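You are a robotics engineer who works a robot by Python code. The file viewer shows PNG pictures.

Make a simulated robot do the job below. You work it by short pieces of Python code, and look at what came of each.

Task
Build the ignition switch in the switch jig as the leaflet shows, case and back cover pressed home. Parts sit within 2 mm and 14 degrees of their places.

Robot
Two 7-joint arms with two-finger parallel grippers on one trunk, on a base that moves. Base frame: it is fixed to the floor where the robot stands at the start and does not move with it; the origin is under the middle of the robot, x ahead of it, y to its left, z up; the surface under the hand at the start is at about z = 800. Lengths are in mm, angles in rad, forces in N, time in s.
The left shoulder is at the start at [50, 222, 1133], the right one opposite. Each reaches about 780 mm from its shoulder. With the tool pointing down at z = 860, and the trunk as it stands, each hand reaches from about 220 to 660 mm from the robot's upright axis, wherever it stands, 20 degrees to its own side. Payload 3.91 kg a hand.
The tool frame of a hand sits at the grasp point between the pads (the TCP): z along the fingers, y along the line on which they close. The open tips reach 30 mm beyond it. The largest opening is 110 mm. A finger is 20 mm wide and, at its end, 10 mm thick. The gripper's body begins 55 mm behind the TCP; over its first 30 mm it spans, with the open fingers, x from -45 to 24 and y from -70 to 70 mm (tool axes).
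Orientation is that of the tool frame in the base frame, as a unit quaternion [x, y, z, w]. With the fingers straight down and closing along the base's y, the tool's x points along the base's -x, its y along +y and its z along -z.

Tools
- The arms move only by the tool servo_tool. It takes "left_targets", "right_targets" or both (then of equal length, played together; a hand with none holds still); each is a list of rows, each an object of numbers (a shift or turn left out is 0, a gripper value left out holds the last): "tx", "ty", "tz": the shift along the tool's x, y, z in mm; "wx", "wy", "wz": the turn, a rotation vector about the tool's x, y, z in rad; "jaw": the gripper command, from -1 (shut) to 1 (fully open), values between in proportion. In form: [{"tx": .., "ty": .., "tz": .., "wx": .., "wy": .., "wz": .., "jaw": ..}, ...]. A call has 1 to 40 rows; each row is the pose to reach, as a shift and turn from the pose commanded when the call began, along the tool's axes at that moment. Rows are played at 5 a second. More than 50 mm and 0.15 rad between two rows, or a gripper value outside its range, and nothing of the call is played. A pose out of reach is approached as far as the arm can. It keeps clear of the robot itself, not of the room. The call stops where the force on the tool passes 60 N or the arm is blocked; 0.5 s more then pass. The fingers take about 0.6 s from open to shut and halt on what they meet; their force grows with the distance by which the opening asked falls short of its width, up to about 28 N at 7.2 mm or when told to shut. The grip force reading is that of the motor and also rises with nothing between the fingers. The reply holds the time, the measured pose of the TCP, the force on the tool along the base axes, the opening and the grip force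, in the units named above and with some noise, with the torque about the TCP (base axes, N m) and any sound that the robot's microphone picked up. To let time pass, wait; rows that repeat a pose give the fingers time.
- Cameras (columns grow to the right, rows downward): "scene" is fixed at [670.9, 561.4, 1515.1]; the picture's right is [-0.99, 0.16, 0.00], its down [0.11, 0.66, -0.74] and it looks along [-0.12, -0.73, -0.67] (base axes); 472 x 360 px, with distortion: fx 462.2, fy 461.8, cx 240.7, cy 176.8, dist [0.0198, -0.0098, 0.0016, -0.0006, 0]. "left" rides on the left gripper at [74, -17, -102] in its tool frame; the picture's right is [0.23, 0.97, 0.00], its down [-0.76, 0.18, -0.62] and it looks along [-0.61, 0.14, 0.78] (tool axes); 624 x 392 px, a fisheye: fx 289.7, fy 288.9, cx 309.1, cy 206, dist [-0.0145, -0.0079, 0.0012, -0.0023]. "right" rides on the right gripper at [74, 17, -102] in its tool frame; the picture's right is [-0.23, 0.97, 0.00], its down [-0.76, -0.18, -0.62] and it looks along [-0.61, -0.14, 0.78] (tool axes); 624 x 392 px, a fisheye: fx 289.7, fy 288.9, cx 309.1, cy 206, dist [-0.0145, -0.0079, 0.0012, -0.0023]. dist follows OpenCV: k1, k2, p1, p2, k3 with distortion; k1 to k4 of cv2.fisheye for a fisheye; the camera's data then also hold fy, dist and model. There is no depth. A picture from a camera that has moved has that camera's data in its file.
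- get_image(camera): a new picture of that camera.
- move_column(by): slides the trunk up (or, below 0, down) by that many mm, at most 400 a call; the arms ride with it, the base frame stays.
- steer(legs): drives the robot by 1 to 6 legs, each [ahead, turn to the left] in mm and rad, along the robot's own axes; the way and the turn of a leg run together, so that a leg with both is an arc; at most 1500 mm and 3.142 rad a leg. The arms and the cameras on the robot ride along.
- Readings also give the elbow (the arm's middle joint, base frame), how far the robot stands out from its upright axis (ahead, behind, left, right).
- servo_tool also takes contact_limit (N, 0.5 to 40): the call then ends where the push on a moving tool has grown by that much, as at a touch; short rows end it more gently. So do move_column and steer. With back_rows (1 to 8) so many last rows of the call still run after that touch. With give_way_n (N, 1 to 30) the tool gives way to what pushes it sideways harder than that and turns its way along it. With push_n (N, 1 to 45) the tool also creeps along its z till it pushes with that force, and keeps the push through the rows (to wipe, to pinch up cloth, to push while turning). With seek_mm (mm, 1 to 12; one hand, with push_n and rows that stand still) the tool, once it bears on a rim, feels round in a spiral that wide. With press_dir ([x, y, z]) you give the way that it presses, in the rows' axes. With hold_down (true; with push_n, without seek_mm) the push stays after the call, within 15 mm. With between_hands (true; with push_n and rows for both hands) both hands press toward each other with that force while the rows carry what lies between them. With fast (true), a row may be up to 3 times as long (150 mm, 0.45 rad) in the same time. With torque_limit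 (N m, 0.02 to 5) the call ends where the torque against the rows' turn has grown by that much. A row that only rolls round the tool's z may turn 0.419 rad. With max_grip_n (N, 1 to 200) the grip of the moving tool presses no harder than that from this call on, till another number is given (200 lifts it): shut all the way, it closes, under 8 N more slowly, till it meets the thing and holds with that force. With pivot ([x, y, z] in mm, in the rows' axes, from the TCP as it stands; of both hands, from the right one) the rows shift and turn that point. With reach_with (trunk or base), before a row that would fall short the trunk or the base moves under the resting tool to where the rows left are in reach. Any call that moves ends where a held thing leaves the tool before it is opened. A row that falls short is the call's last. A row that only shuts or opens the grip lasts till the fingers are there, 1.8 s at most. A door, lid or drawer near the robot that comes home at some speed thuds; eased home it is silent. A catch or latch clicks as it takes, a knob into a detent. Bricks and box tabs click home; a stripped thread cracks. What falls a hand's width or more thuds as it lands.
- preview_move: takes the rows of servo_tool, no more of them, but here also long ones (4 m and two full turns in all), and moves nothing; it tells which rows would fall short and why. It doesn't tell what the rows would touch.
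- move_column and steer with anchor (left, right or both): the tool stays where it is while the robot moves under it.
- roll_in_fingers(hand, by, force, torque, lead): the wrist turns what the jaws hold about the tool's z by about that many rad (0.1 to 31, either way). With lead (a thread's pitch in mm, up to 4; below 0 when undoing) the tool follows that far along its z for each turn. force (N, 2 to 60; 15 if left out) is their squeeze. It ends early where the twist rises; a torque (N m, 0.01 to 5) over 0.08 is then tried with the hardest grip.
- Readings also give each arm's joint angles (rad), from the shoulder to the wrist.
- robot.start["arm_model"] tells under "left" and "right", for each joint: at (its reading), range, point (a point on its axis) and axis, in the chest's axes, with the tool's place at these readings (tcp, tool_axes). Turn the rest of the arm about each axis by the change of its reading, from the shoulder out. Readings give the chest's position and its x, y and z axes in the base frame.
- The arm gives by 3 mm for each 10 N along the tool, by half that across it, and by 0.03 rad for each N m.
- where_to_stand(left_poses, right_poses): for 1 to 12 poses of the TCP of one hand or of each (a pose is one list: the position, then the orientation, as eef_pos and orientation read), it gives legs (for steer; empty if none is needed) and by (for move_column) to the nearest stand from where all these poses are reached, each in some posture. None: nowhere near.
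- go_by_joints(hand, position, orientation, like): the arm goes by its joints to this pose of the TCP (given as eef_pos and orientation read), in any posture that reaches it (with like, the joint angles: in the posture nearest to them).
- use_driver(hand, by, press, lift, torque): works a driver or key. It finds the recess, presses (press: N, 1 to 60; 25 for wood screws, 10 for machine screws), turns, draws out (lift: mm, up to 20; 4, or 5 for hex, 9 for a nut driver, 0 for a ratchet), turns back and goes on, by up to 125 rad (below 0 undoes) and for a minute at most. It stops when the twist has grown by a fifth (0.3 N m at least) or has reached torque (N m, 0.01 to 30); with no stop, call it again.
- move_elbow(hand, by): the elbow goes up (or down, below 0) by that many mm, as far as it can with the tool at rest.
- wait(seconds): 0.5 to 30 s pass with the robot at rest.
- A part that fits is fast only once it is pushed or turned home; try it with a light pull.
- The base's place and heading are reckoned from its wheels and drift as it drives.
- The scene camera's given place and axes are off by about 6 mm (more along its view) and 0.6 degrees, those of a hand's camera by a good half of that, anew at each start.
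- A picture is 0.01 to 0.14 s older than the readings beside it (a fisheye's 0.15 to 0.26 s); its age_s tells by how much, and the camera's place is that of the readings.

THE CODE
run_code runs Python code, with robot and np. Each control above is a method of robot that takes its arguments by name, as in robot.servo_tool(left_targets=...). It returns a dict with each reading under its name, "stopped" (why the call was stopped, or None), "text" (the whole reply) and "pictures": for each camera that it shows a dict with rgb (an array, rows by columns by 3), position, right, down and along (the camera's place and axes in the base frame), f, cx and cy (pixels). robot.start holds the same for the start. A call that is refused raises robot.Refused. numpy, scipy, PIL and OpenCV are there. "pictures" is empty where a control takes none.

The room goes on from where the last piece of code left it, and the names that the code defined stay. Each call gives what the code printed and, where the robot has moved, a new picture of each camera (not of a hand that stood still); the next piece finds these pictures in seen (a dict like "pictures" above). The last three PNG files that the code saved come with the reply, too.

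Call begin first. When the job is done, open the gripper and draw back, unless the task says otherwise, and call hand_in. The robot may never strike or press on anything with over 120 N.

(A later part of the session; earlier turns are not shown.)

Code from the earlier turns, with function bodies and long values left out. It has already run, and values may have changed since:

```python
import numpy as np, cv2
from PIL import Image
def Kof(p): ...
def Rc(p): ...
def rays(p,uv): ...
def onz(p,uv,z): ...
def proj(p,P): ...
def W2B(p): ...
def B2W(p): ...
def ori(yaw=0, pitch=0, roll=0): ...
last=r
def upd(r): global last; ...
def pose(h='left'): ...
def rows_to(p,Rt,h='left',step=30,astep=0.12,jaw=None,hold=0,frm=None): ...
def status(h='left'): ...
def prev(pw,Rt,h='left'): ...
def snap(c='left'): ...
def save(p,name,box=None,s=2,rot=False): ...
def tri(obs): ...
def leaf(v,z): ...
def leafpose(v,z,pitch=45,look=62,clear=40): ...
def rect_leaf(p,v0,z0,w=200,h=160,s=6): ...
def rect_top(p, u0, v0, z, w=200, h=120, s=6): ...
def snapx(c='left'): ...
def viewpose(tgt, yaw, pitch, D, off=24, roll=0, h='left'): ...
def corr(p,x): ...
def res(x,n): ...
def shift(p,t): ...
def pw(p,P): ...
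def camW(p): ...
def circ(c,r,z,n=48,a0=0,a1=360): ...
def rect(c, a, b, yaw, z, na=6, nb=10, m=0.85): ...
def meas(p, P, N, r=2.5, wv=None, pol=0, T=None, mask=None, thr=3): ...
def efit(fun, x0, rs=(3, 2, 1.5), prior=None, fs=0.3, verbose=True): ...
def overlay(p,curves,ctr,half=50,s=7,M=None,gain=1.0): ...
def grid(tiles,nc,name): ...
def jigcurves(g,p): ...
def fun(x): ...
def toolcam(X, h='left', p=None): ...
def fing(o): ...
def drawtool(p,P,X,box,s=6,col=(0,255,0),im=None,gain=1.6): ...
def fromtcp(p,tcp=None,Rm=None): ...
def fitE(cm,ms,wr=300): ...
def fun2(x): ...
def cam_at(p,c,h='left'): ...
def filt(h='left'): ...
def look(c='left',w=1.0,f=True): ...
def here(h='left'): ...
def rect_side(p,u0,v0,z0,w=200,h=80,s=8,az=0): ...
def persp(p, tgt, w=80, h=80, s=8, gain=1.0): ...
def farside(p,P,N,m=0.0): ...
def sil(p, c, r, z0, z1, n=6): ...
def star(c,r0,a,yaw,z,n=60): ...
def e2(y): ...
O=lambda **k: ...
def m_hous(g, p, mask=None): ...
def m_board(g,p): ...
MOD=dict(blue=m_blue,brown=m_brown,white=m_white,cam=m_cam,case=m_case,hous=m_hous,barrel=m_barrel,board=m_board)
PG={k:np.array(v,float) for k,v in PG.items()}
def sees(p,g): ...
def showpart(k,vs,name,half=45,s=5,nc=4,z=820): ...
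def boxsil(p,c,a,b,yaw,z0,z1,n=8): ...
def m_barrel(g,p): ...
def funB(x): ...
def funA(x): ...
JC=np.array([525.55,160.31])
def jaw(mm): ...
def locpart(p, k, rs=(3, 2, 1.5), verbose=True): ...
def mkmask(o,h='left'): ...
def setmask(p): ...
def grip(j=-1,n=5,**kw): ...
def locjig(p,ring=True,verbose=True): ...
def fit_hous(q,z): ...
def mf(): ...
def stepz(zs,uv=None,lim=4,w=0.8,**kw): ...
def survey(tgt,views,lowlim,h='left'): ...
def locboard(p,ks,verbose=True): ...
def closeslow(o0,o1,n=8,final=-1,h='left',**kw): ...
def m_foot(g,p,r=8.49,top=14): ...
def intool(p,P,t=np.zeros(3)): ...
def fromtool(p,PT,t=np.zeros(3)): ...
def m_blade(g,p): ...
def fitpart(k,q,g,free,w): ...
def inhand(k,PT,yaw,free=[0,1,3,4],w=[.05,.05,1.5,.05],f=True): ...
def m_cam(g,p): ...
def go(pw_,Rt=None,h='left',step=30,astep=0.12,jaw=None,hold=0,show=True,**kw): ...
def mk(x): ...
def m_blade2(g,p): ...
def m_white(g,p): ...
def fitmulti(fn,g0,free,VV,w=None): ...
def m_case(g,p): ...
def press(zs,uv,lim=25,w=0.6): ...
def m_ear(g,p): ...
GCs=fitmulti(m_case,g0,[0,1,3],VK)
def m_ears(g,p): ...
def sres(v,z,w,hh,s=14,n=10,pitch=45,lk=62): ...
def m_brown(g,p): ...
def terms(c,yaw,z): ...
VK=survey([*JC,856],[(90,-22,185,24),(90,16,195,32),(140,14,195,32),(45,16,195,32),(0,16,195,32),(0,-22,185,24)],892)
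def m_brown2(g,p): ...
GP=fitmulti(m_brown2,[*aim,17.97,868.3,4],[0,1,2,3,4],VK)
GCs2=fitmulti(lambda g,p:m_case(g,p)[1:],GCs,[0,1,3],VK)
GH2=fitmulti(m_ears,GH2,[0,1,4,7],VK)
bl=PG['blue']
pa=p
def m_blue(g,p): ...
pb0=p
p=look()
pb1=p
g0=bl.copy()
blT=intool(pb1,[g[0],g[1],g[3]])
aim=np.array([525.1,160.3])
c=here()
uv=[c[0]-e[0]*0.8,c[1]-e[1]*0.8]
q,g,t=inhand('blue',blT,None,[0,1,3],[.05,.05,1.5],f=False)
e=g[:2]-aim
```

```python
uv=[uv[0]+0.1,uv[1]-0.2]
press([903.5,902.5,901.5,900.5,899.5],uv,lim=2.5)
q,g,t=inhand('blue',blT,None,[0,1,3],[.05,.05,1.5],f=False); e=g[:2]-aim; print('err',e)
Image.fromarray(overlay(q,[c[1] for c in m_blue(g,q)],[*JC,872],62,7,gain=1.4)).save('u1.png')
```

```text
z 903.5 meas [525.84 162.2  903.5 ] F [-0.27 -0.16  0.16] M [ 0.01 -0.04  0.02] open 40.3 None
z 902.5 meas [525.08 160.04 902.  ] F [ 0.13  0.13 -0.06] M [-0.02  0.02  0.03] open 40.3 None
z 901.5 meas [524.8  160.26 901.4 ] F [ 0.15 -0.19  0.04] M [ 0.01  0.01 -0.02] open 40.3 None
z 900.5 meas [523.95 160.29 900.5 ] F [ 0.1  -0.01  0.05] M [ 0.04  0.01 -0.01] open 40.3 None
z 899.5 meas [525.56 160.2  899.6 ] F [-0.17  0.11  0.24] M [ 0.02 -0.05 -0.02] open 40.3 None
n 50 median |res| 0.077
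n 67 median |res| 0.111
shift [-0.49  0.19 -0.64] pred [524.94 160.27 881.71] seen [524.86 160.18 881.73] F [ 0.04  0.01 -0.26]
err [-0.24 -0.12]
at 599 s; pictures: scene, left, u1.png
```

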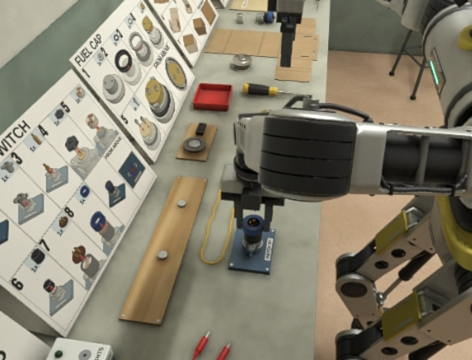

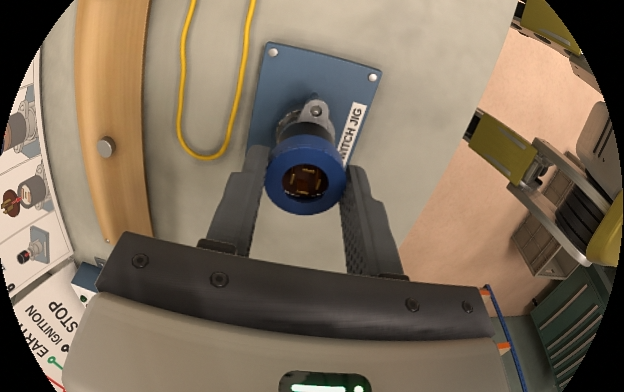

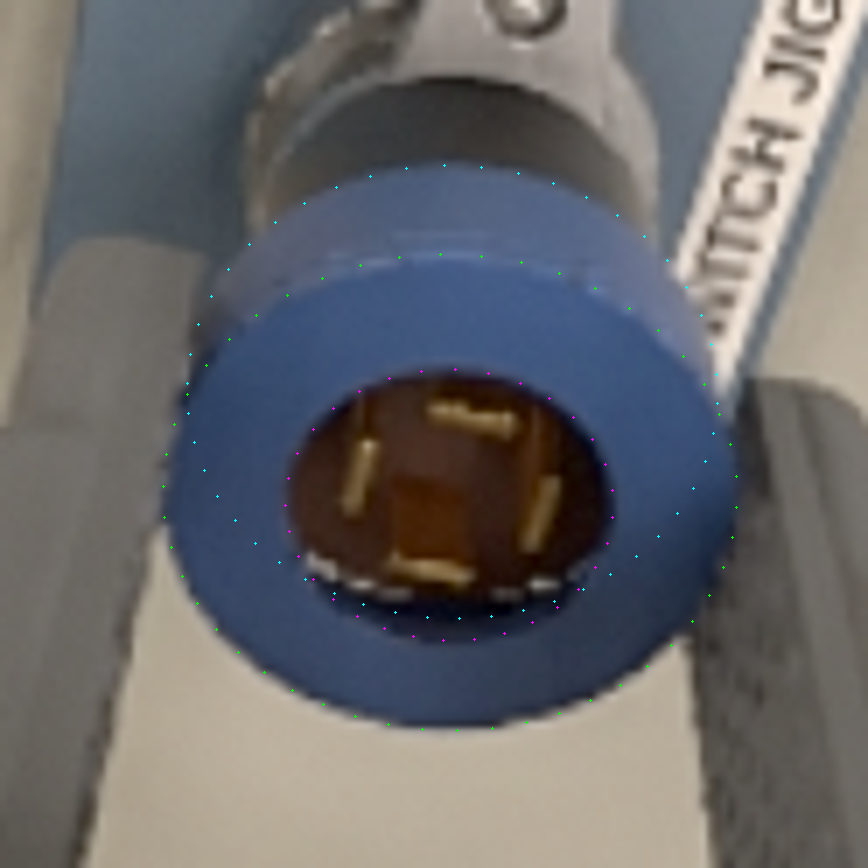

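```python
uv=[uv[0]+0.05,uv[1]+0.3]
press(np.arange(898.5,881,-1.0),uv,lim=15)
q,g,t=inhand('blue',blT,None,[0,1,3],[.05,.05,1.5],f=False); print('pos',g[:2]-JC)
Image.fromarray(overlay(q,[c[1] for c in m_blue(g,q)],[*JC,868],62,7,gain=1.4)).save('u1.png')
```

```text
z 898.5 meas [523.98 160.83 897.6 ] F [ 0.56  0.34 -0.25] M [-0.    0.03  0.01] open 40.3 None
z 897.5 meas [525.11 160.58 897.  ] F [ 0.04 -0.2  -0.29] M [ 0.01 -0.01  0.  ] open 40.3 None
z 896.5 meas [525.21 160.61 897.  ] F [ 0.12 -0.02 -0.39] M [-0.02 -0.03 -0.01] open 40.3 None
z 895.5 meas [525.24 159.88 895.3 ] F [-0.58 -0.19  0.2 ] M [-0.02  0.    0.01] open 40.3 None
z 894.5 meas [526.6  159.92 894.7 ] F [-0.34 -0.52 -0.07] M [-0.02  0.03  0.01] open 40.3 None
z 893.5 meas [526.6  159.92 894.8 ] F [-0.24  0.15 -0.2 ] M [0.01 0.   0.  ] open 40.3 None
z 892.5 meas [525.9  161.06 892.1 ] F [-0.16 -0.01  0.28] M [0.02 0.01 0.03] open 40.3 None
z 891.5 meas [524.89 160.29 891.3 ] F [-0.33  0.26  0.44] M [ 0.    0.   -0.01] open 40.3 None
z 890.5 meas [524.61 161.15 889.2 ] F [-0.16  0.11 -0.03] M [-0.02  0.    0.03] open 40.3 None
z 889.5 meas [525.62 159.38 888.8 ] F [-0.28 -0.23  0.  ] M [-0.01 -0.    0.01] open 40.3 None
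z 888.5 meas [525.56 159.57 890.  ] F [-0.18  0.17  0.74] M [-0.01  0.03  0.  ] open 40.3 None
z 887.5 meas [525.56 159.57 890.  ] F [0.19 0.39 2.9 ] M [0.03 0.02 0.01] open 40.3 None
  >> heard: snap
z 886.5 meas [525.06 159.5  890.4 ] F [-1.72  0.71  6.39] M [ 0.03  0.04 -0.02] open 40.3 None
z 885.5 meas [525.06 159.5  890.4 ] F [-0.8   1.34  7.33] M [0.05 0.05 0.  ] open 40.3 None
z 884.5 meas [524.29 159.88 889.1 ] F [-1.5   1.71 12.09] M [0.1  0.09 0.  ] open 40.3 None
z 883.5 meas [524.33 159.79 889.1 ] F [-1.45  2.05 13.72] M [ 0.08  0.12 -0.05] open 40.3 None
z 882.5 meas [524.39 159.6  889.1 ] F [-1.46  2.62 16.65] M [0.12 0.11 0.  ] open 40.3 None
n 43 median |res| 0.121
n 68 median |res| 0.14
shift [-0.1  -0.56  6.08] pred [525.38 159.82 871.43] seen [525.31 159.66 871.56] F [-1.56  2.59 16.27]
pos [-0.24 -0.65]
at 618 s; pictures: scene, left, u1.png
```

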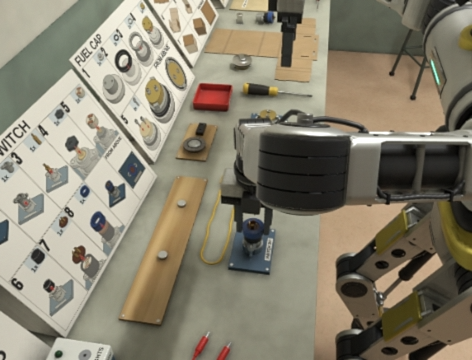

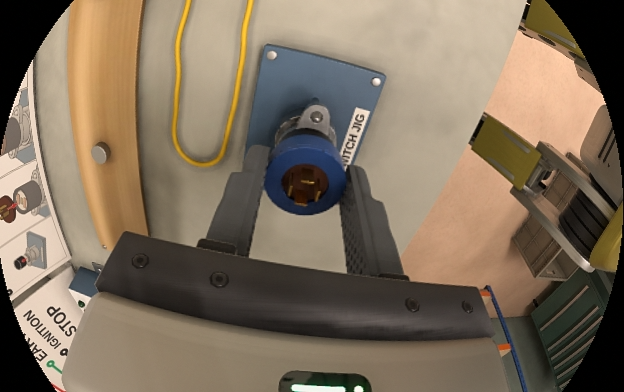

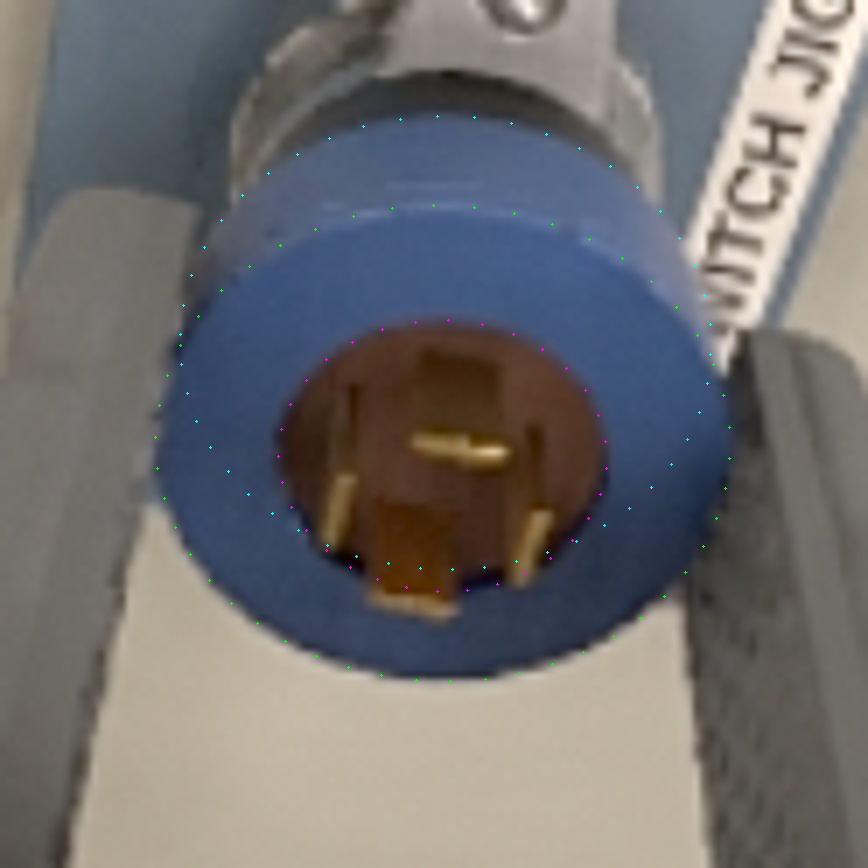

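```python
press([885,887.5,889,890,890.8],uv,lim=30,w=1.0)
q,g,t=inhand('blue',blT,None,[0,1,3],[.05,.05,1.5],f=False); print('pos',g[:2]-JC)
gg=fitmulti(m_ear,GH2,[0,7],[q]); print('ear',gg[[0,7]])
```

```text
z 885 meas [524.42 159.82 889.2 ] F [-0.69 -0.24  8.93] M [-0.03  0.04  0.  ] open 40.3 None
z 887.5 meas [525.66 159.29 889.2 ] F [-0.35 -0.13  4.19] M [0.02 0.04 0.  ] open 40.3 None
z 889 meas [525.62 159.7  889.2 ] F [ 0.2  -1.53  2.2 ] M [-0.13 -0.   -0.02] open 40.3 None
z 890 meas [525.72 160.36 890.  ] F [-0.16 -0.24 -0.29] M [-0.05  0.    0.03] open 40.3 None
z 890.8 meas [525.81 160.39 890.4 ] F [-0.08 -0.21 -2.36] M [-0.01 -0.01  0.01] open 40.3 None
n 44 median |res| 0.087
n 67 median |res| 0.145
shift [ 0.2   0.03 -1.64] pred [525.68 160.41 872.01] seen [525.61 160.24 872.14] F [-0.25 -0.39 -1.94]
pos [ 0.06 -0.07]
n 22 median |res| 0.359
ear [525.54 840.32]
at 627 s; pictures: scene
```

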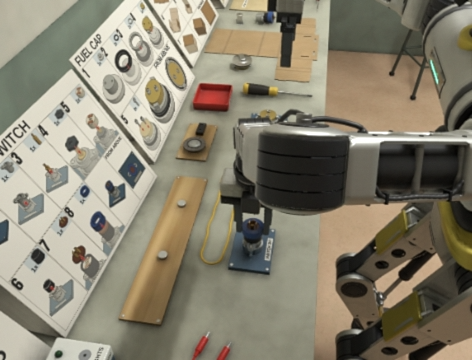

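```python
press([892.3],uv,lim=5,w=1.0)
q,g,t=inhand('blue',blT,None,[0,1,3],[.05,.05,1.5],f=False); print('pos',g[:2]-JC)
gg=fitmulti(m_ear,GH2,[0,7],[q]); print('ear',gg[[0,7]])
press([891,890,889,888.2],uv,lim=3.5,w=1.0)
q,g,t=inhand('blue',blT,None,[0,1,3],[.05,.05,1.5],f=False); print('pos',g[:2]-JC)
c=here(); go([c[0],c[1],c[2]+0.6]); go(here(),jaw=jaw(58),hold=5)
go([c[0],c[1],932],step=8); go(here(),jaw=1,hold=2)
VK=survey([*JC,856],[(90,-22,185,24),(90,16,195,32),(140,14,195,32),(45,16,195,32),(0,16,195,32),(0,-22,185,24)],892)
g0=bl.copy(); g0[:2]=JC; g0[3]=871.6
GBl=fitmulti(m_blue,g0,[0,1,3],VK); print('cover',GBl[:2]-JC,GBl[3])
def m_ears(g,p):
    L=m_hous(g,p); out=[]
    for i in(2,3,5,6):
        p_,P,N,o=L[i]; o=dict(o); c=camW(p); d=c-P; s=(872-P[:,2])/d[:,2]
        vis=np.ones(len(P),bool)
        for f in np.linspace(0,1,8): vis&=np.linalg.norm((P+d*(s*f)[:,None])[:,:2]-g[:2],axis=1)>(22 if f>0.4 else 19)
        o['vis']=vis; out.append((p_,P,N,o))
    return out
GH2=fitmulti(m_ears,GH2,[0,1,4,7],VK); print('housing',GH2[:2]-JC,GH2[4],GH2[7])
grid([overlay(p,[c[1] for c in m_blue(GBl,p)[:2]]+terms(JC,89.55,880.6),[*JC,856],56,5,gain=1.3) for p in VK],3,'u1.png')
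Image.fromarray(rect_top(VK[-1],*JC,870,100,76,10)).save('u2.png')
```

```text
z 892.3 meas [526.86 159.48 890.5 ] F [-0.27 -0.04 -2.21] M [-0.03  0.03  0.  ] open 40.3 None
n 43 median |res| 0.081
n 67 median |res| 0.113
shift [ 0.3  0.1 -1.4] pred [525.78 160.48 873.75] seen [525.69 160.33 873.85] F [-0.03 -0.25 -2.1 ]
pos [0.14 0.02]
n 22 median |res| 0.272
ear [525.64 842.23]
z 891 meas [526.86 159.48 889.7 ] F [-0.17 -0.3  -2.14] M [-0.02 -0.02  0.03] open 40.3 None
z 890 meas [524.8  159.95 888.9 ] F [-0.22 -0.13 -2.2 ] M [-0.03 -0.    0.  ] open 40.3 None
z 889 meas [524.8  159.95 888.8 ] F [ 0.16  0.34 -0.31] M [-0.04 -0.01  0.02] open 40.3 None
z 888.2 meas [524.77 160.04 888.8 ] F [-0.12  0.56  2.65] M [-0.04 -0.01  0.  ] open 40.3 None
n 45 median |res| 0.065
n 67 median |res| 0.126
shift [-0.5  -0.06  0.47] pred [524.98 160.32 871.52] seen [524.91 160.17 871.61] F [-0.49  0.66  2.45]
pos [-0.64 -0.14]
left W [524.77 160.04 888.8 ] yaw/roll/pitch [90.07  0.12  0.23] F [-0.66  0.09  3.1 ] M [-0.01 -0.03  0.  ] open 40.3 grip 28.7 stop: None t 637.3
left W [524.29 160.2  889.2 ] yaw/roll/pitch [90.07  0.12  0.23] F [-0.25 -1.14  0.6 ] M [0.01 0.03 0.03] open 57.7 grip 0.1 stop: None t 638.9
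left W [524.83 160.8  930.9 ] yaw/roll/pitch [90.07  0.12  0.23] F [-0.13  0.38 -0.5 ] M [ 0.01  0.03 -0.02] open 57.7 grip 0.1 stop: None t 640.5
left W [524.92 160.83 931.  ] yaw/roll/pitch [90.07  0.12  0.23] F [-0.16  0.79 -0.7 ] M [-0.   -0.02 -0.01] open 109.9 grip 0.0 stop: None t 641.6
view 90 -22 shift [ 0.27  0.99 -0.8 ]
view 90 16 shift [-0.29 -0.51 -0.8 ]
view 140 14 shift [1.25 0.35 0.16]
view 45 16 shift [-0.65 -0.15  0.61]
view 0 16 shift [ 0.27  0.71 -0.85]
view 0 -22 shift [ 0.8   0.98 -0.96]
n 443 median |res| 0.283
cover [-0.3   0.53] 871.6704513454505
n 155 median |res| 0.292
housing [-0.32  0.4 ] 89.29784702420768 840.2435045615173
at 660 s; pictures: scene, left, u1.png, u2.png
```

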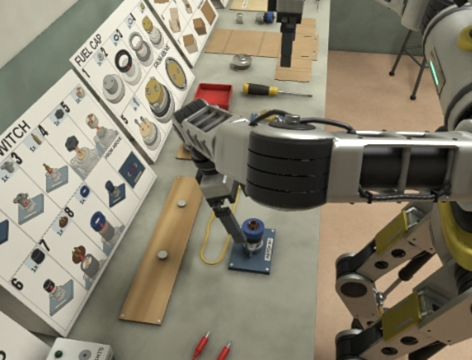

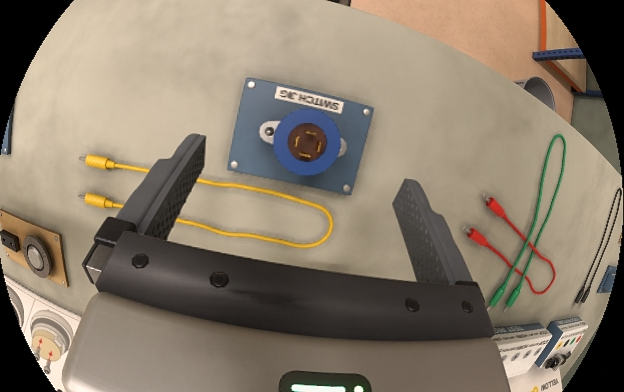

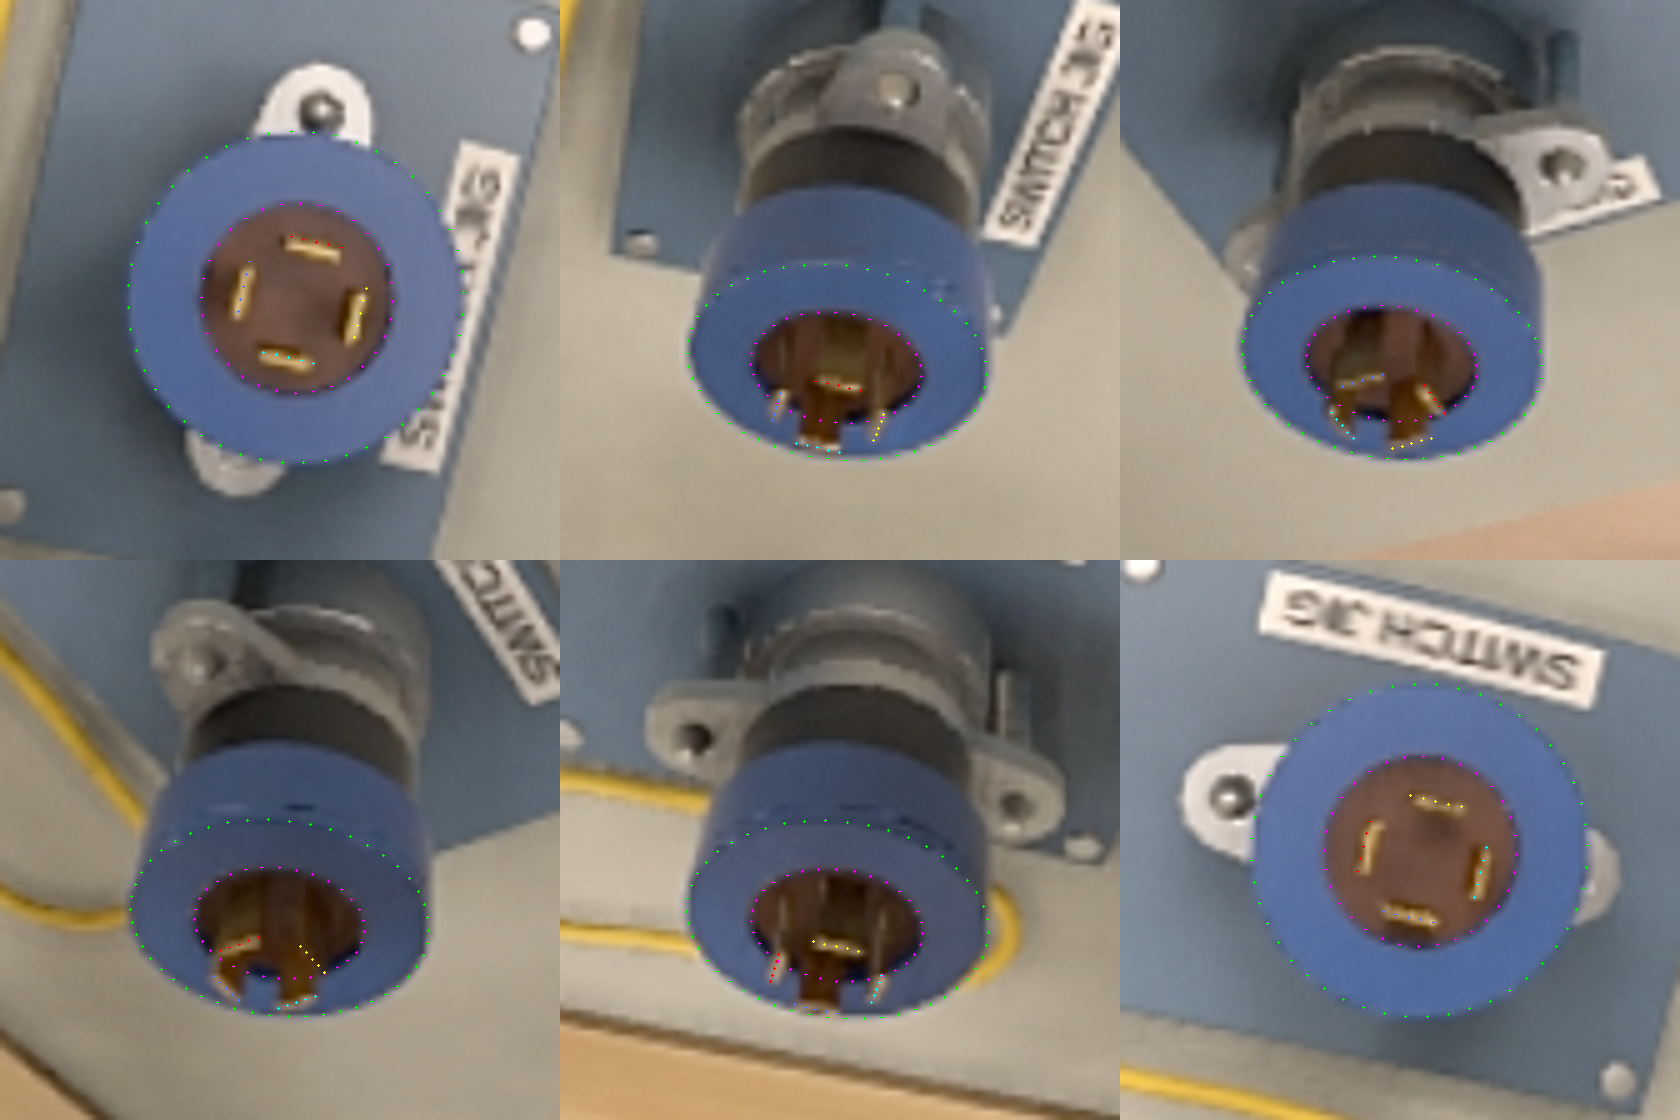

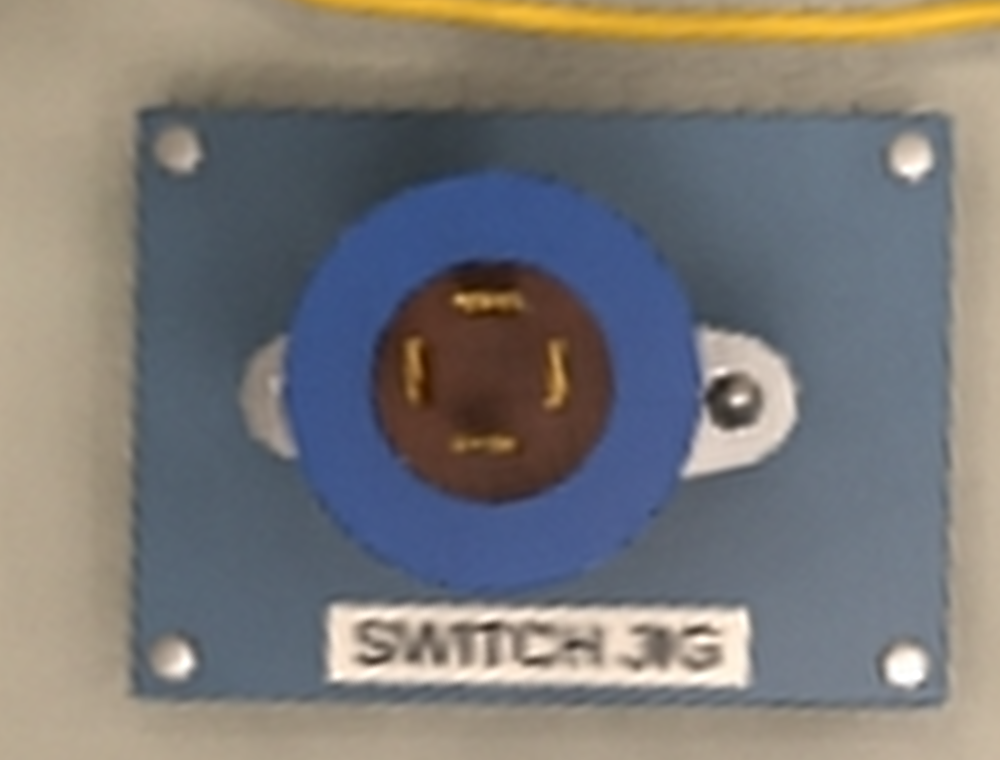

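```python
c=here(); go([c[0],c[1],1000],ori(0,0)); go([470,330,1060],ori(0,0),jaw=1); upd(robot.wait(seconds=2))
s=snap('scene')
a=np.hstack([robot.start['pictures']['scene']['rgb'][:,:340],s['rgb'][:,:340]])
Image.fromarray(a).resize((int(680*2.5),900),Image.LANCZOS).save('u1.png')
```

```text
left W [550.64 160.32 999.  ] yaw/roll/pitch [ 0.09 -0.02 -0.11] F [-0.63  0.31  0.6 ] M [-0.02  0.02 -0.01] open 109.9 grip 0.0 stop: None t 661.0
left W [ 471.76  329.59 1059.  ] yaw/roll/pitch [-0.02 -0.36 -0.06] F [0.66 0.22 0.2 ] M [-0.01  0.02  0.01] open 109.9 grip 0.0 stop: None t 662.8
at 665 s; pictures: scene, left, u1.png
```

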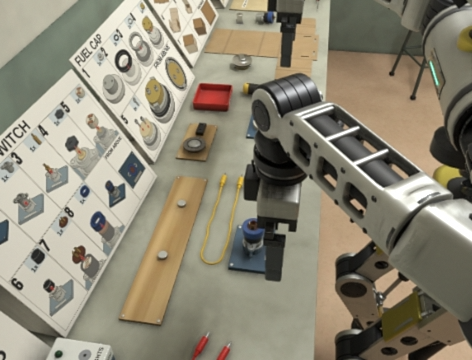

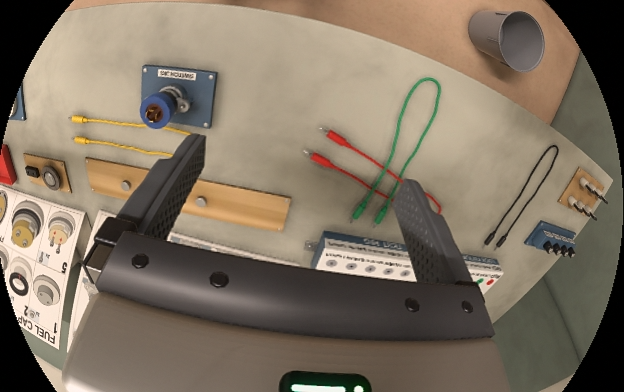

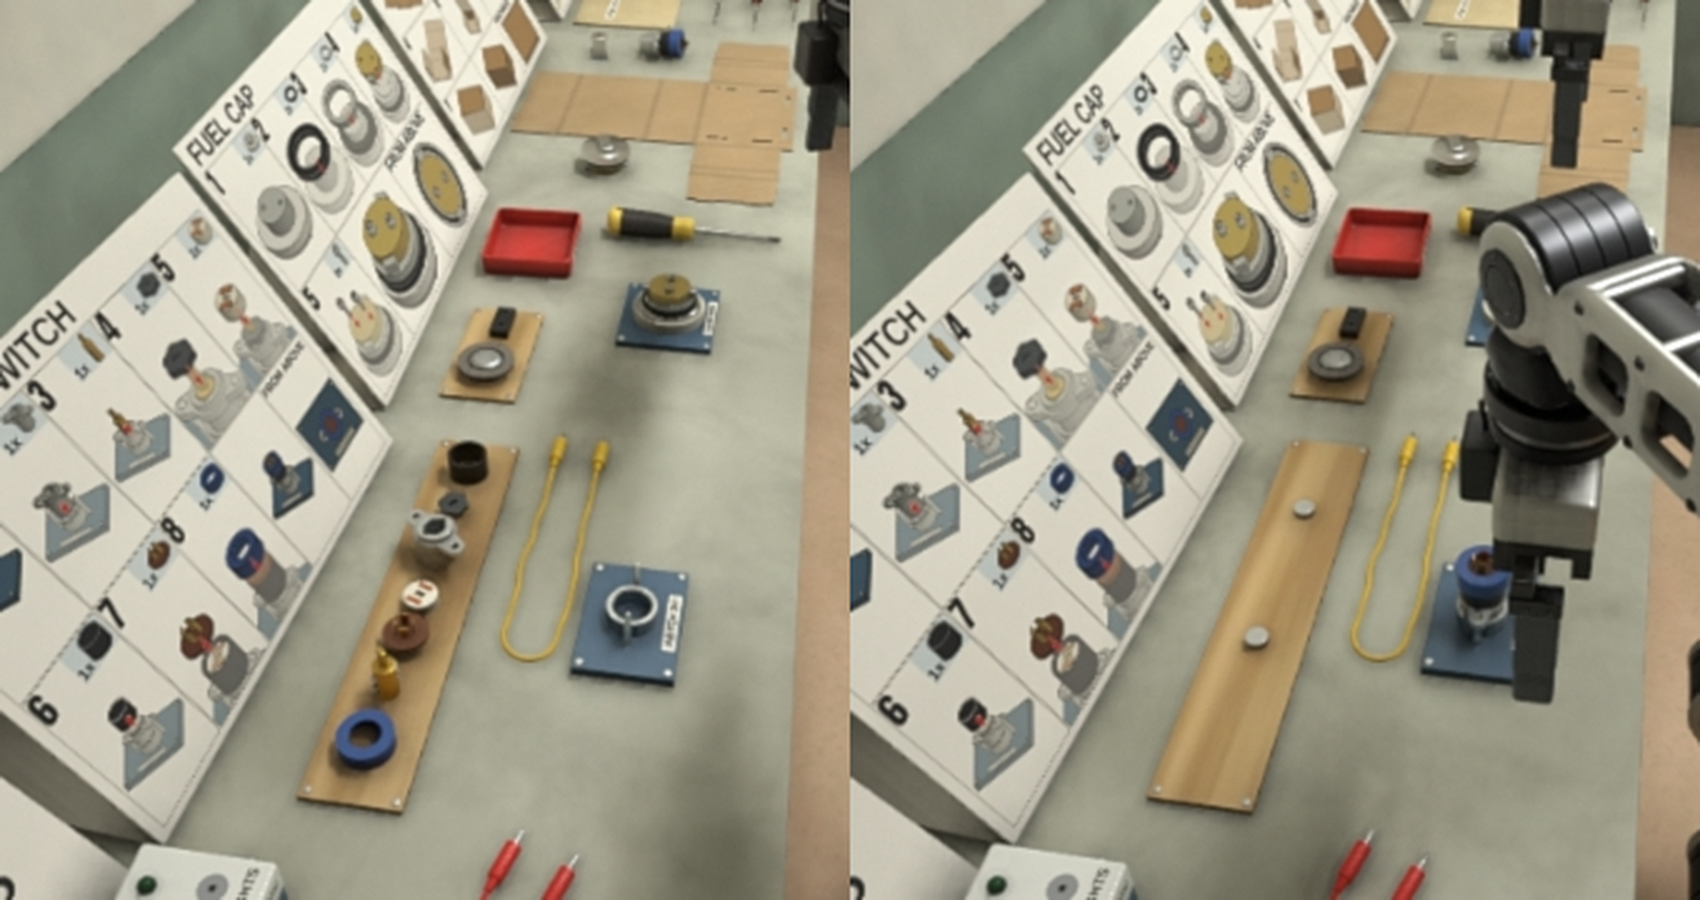

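Request:
hand_in()

```text
Handed in.
```

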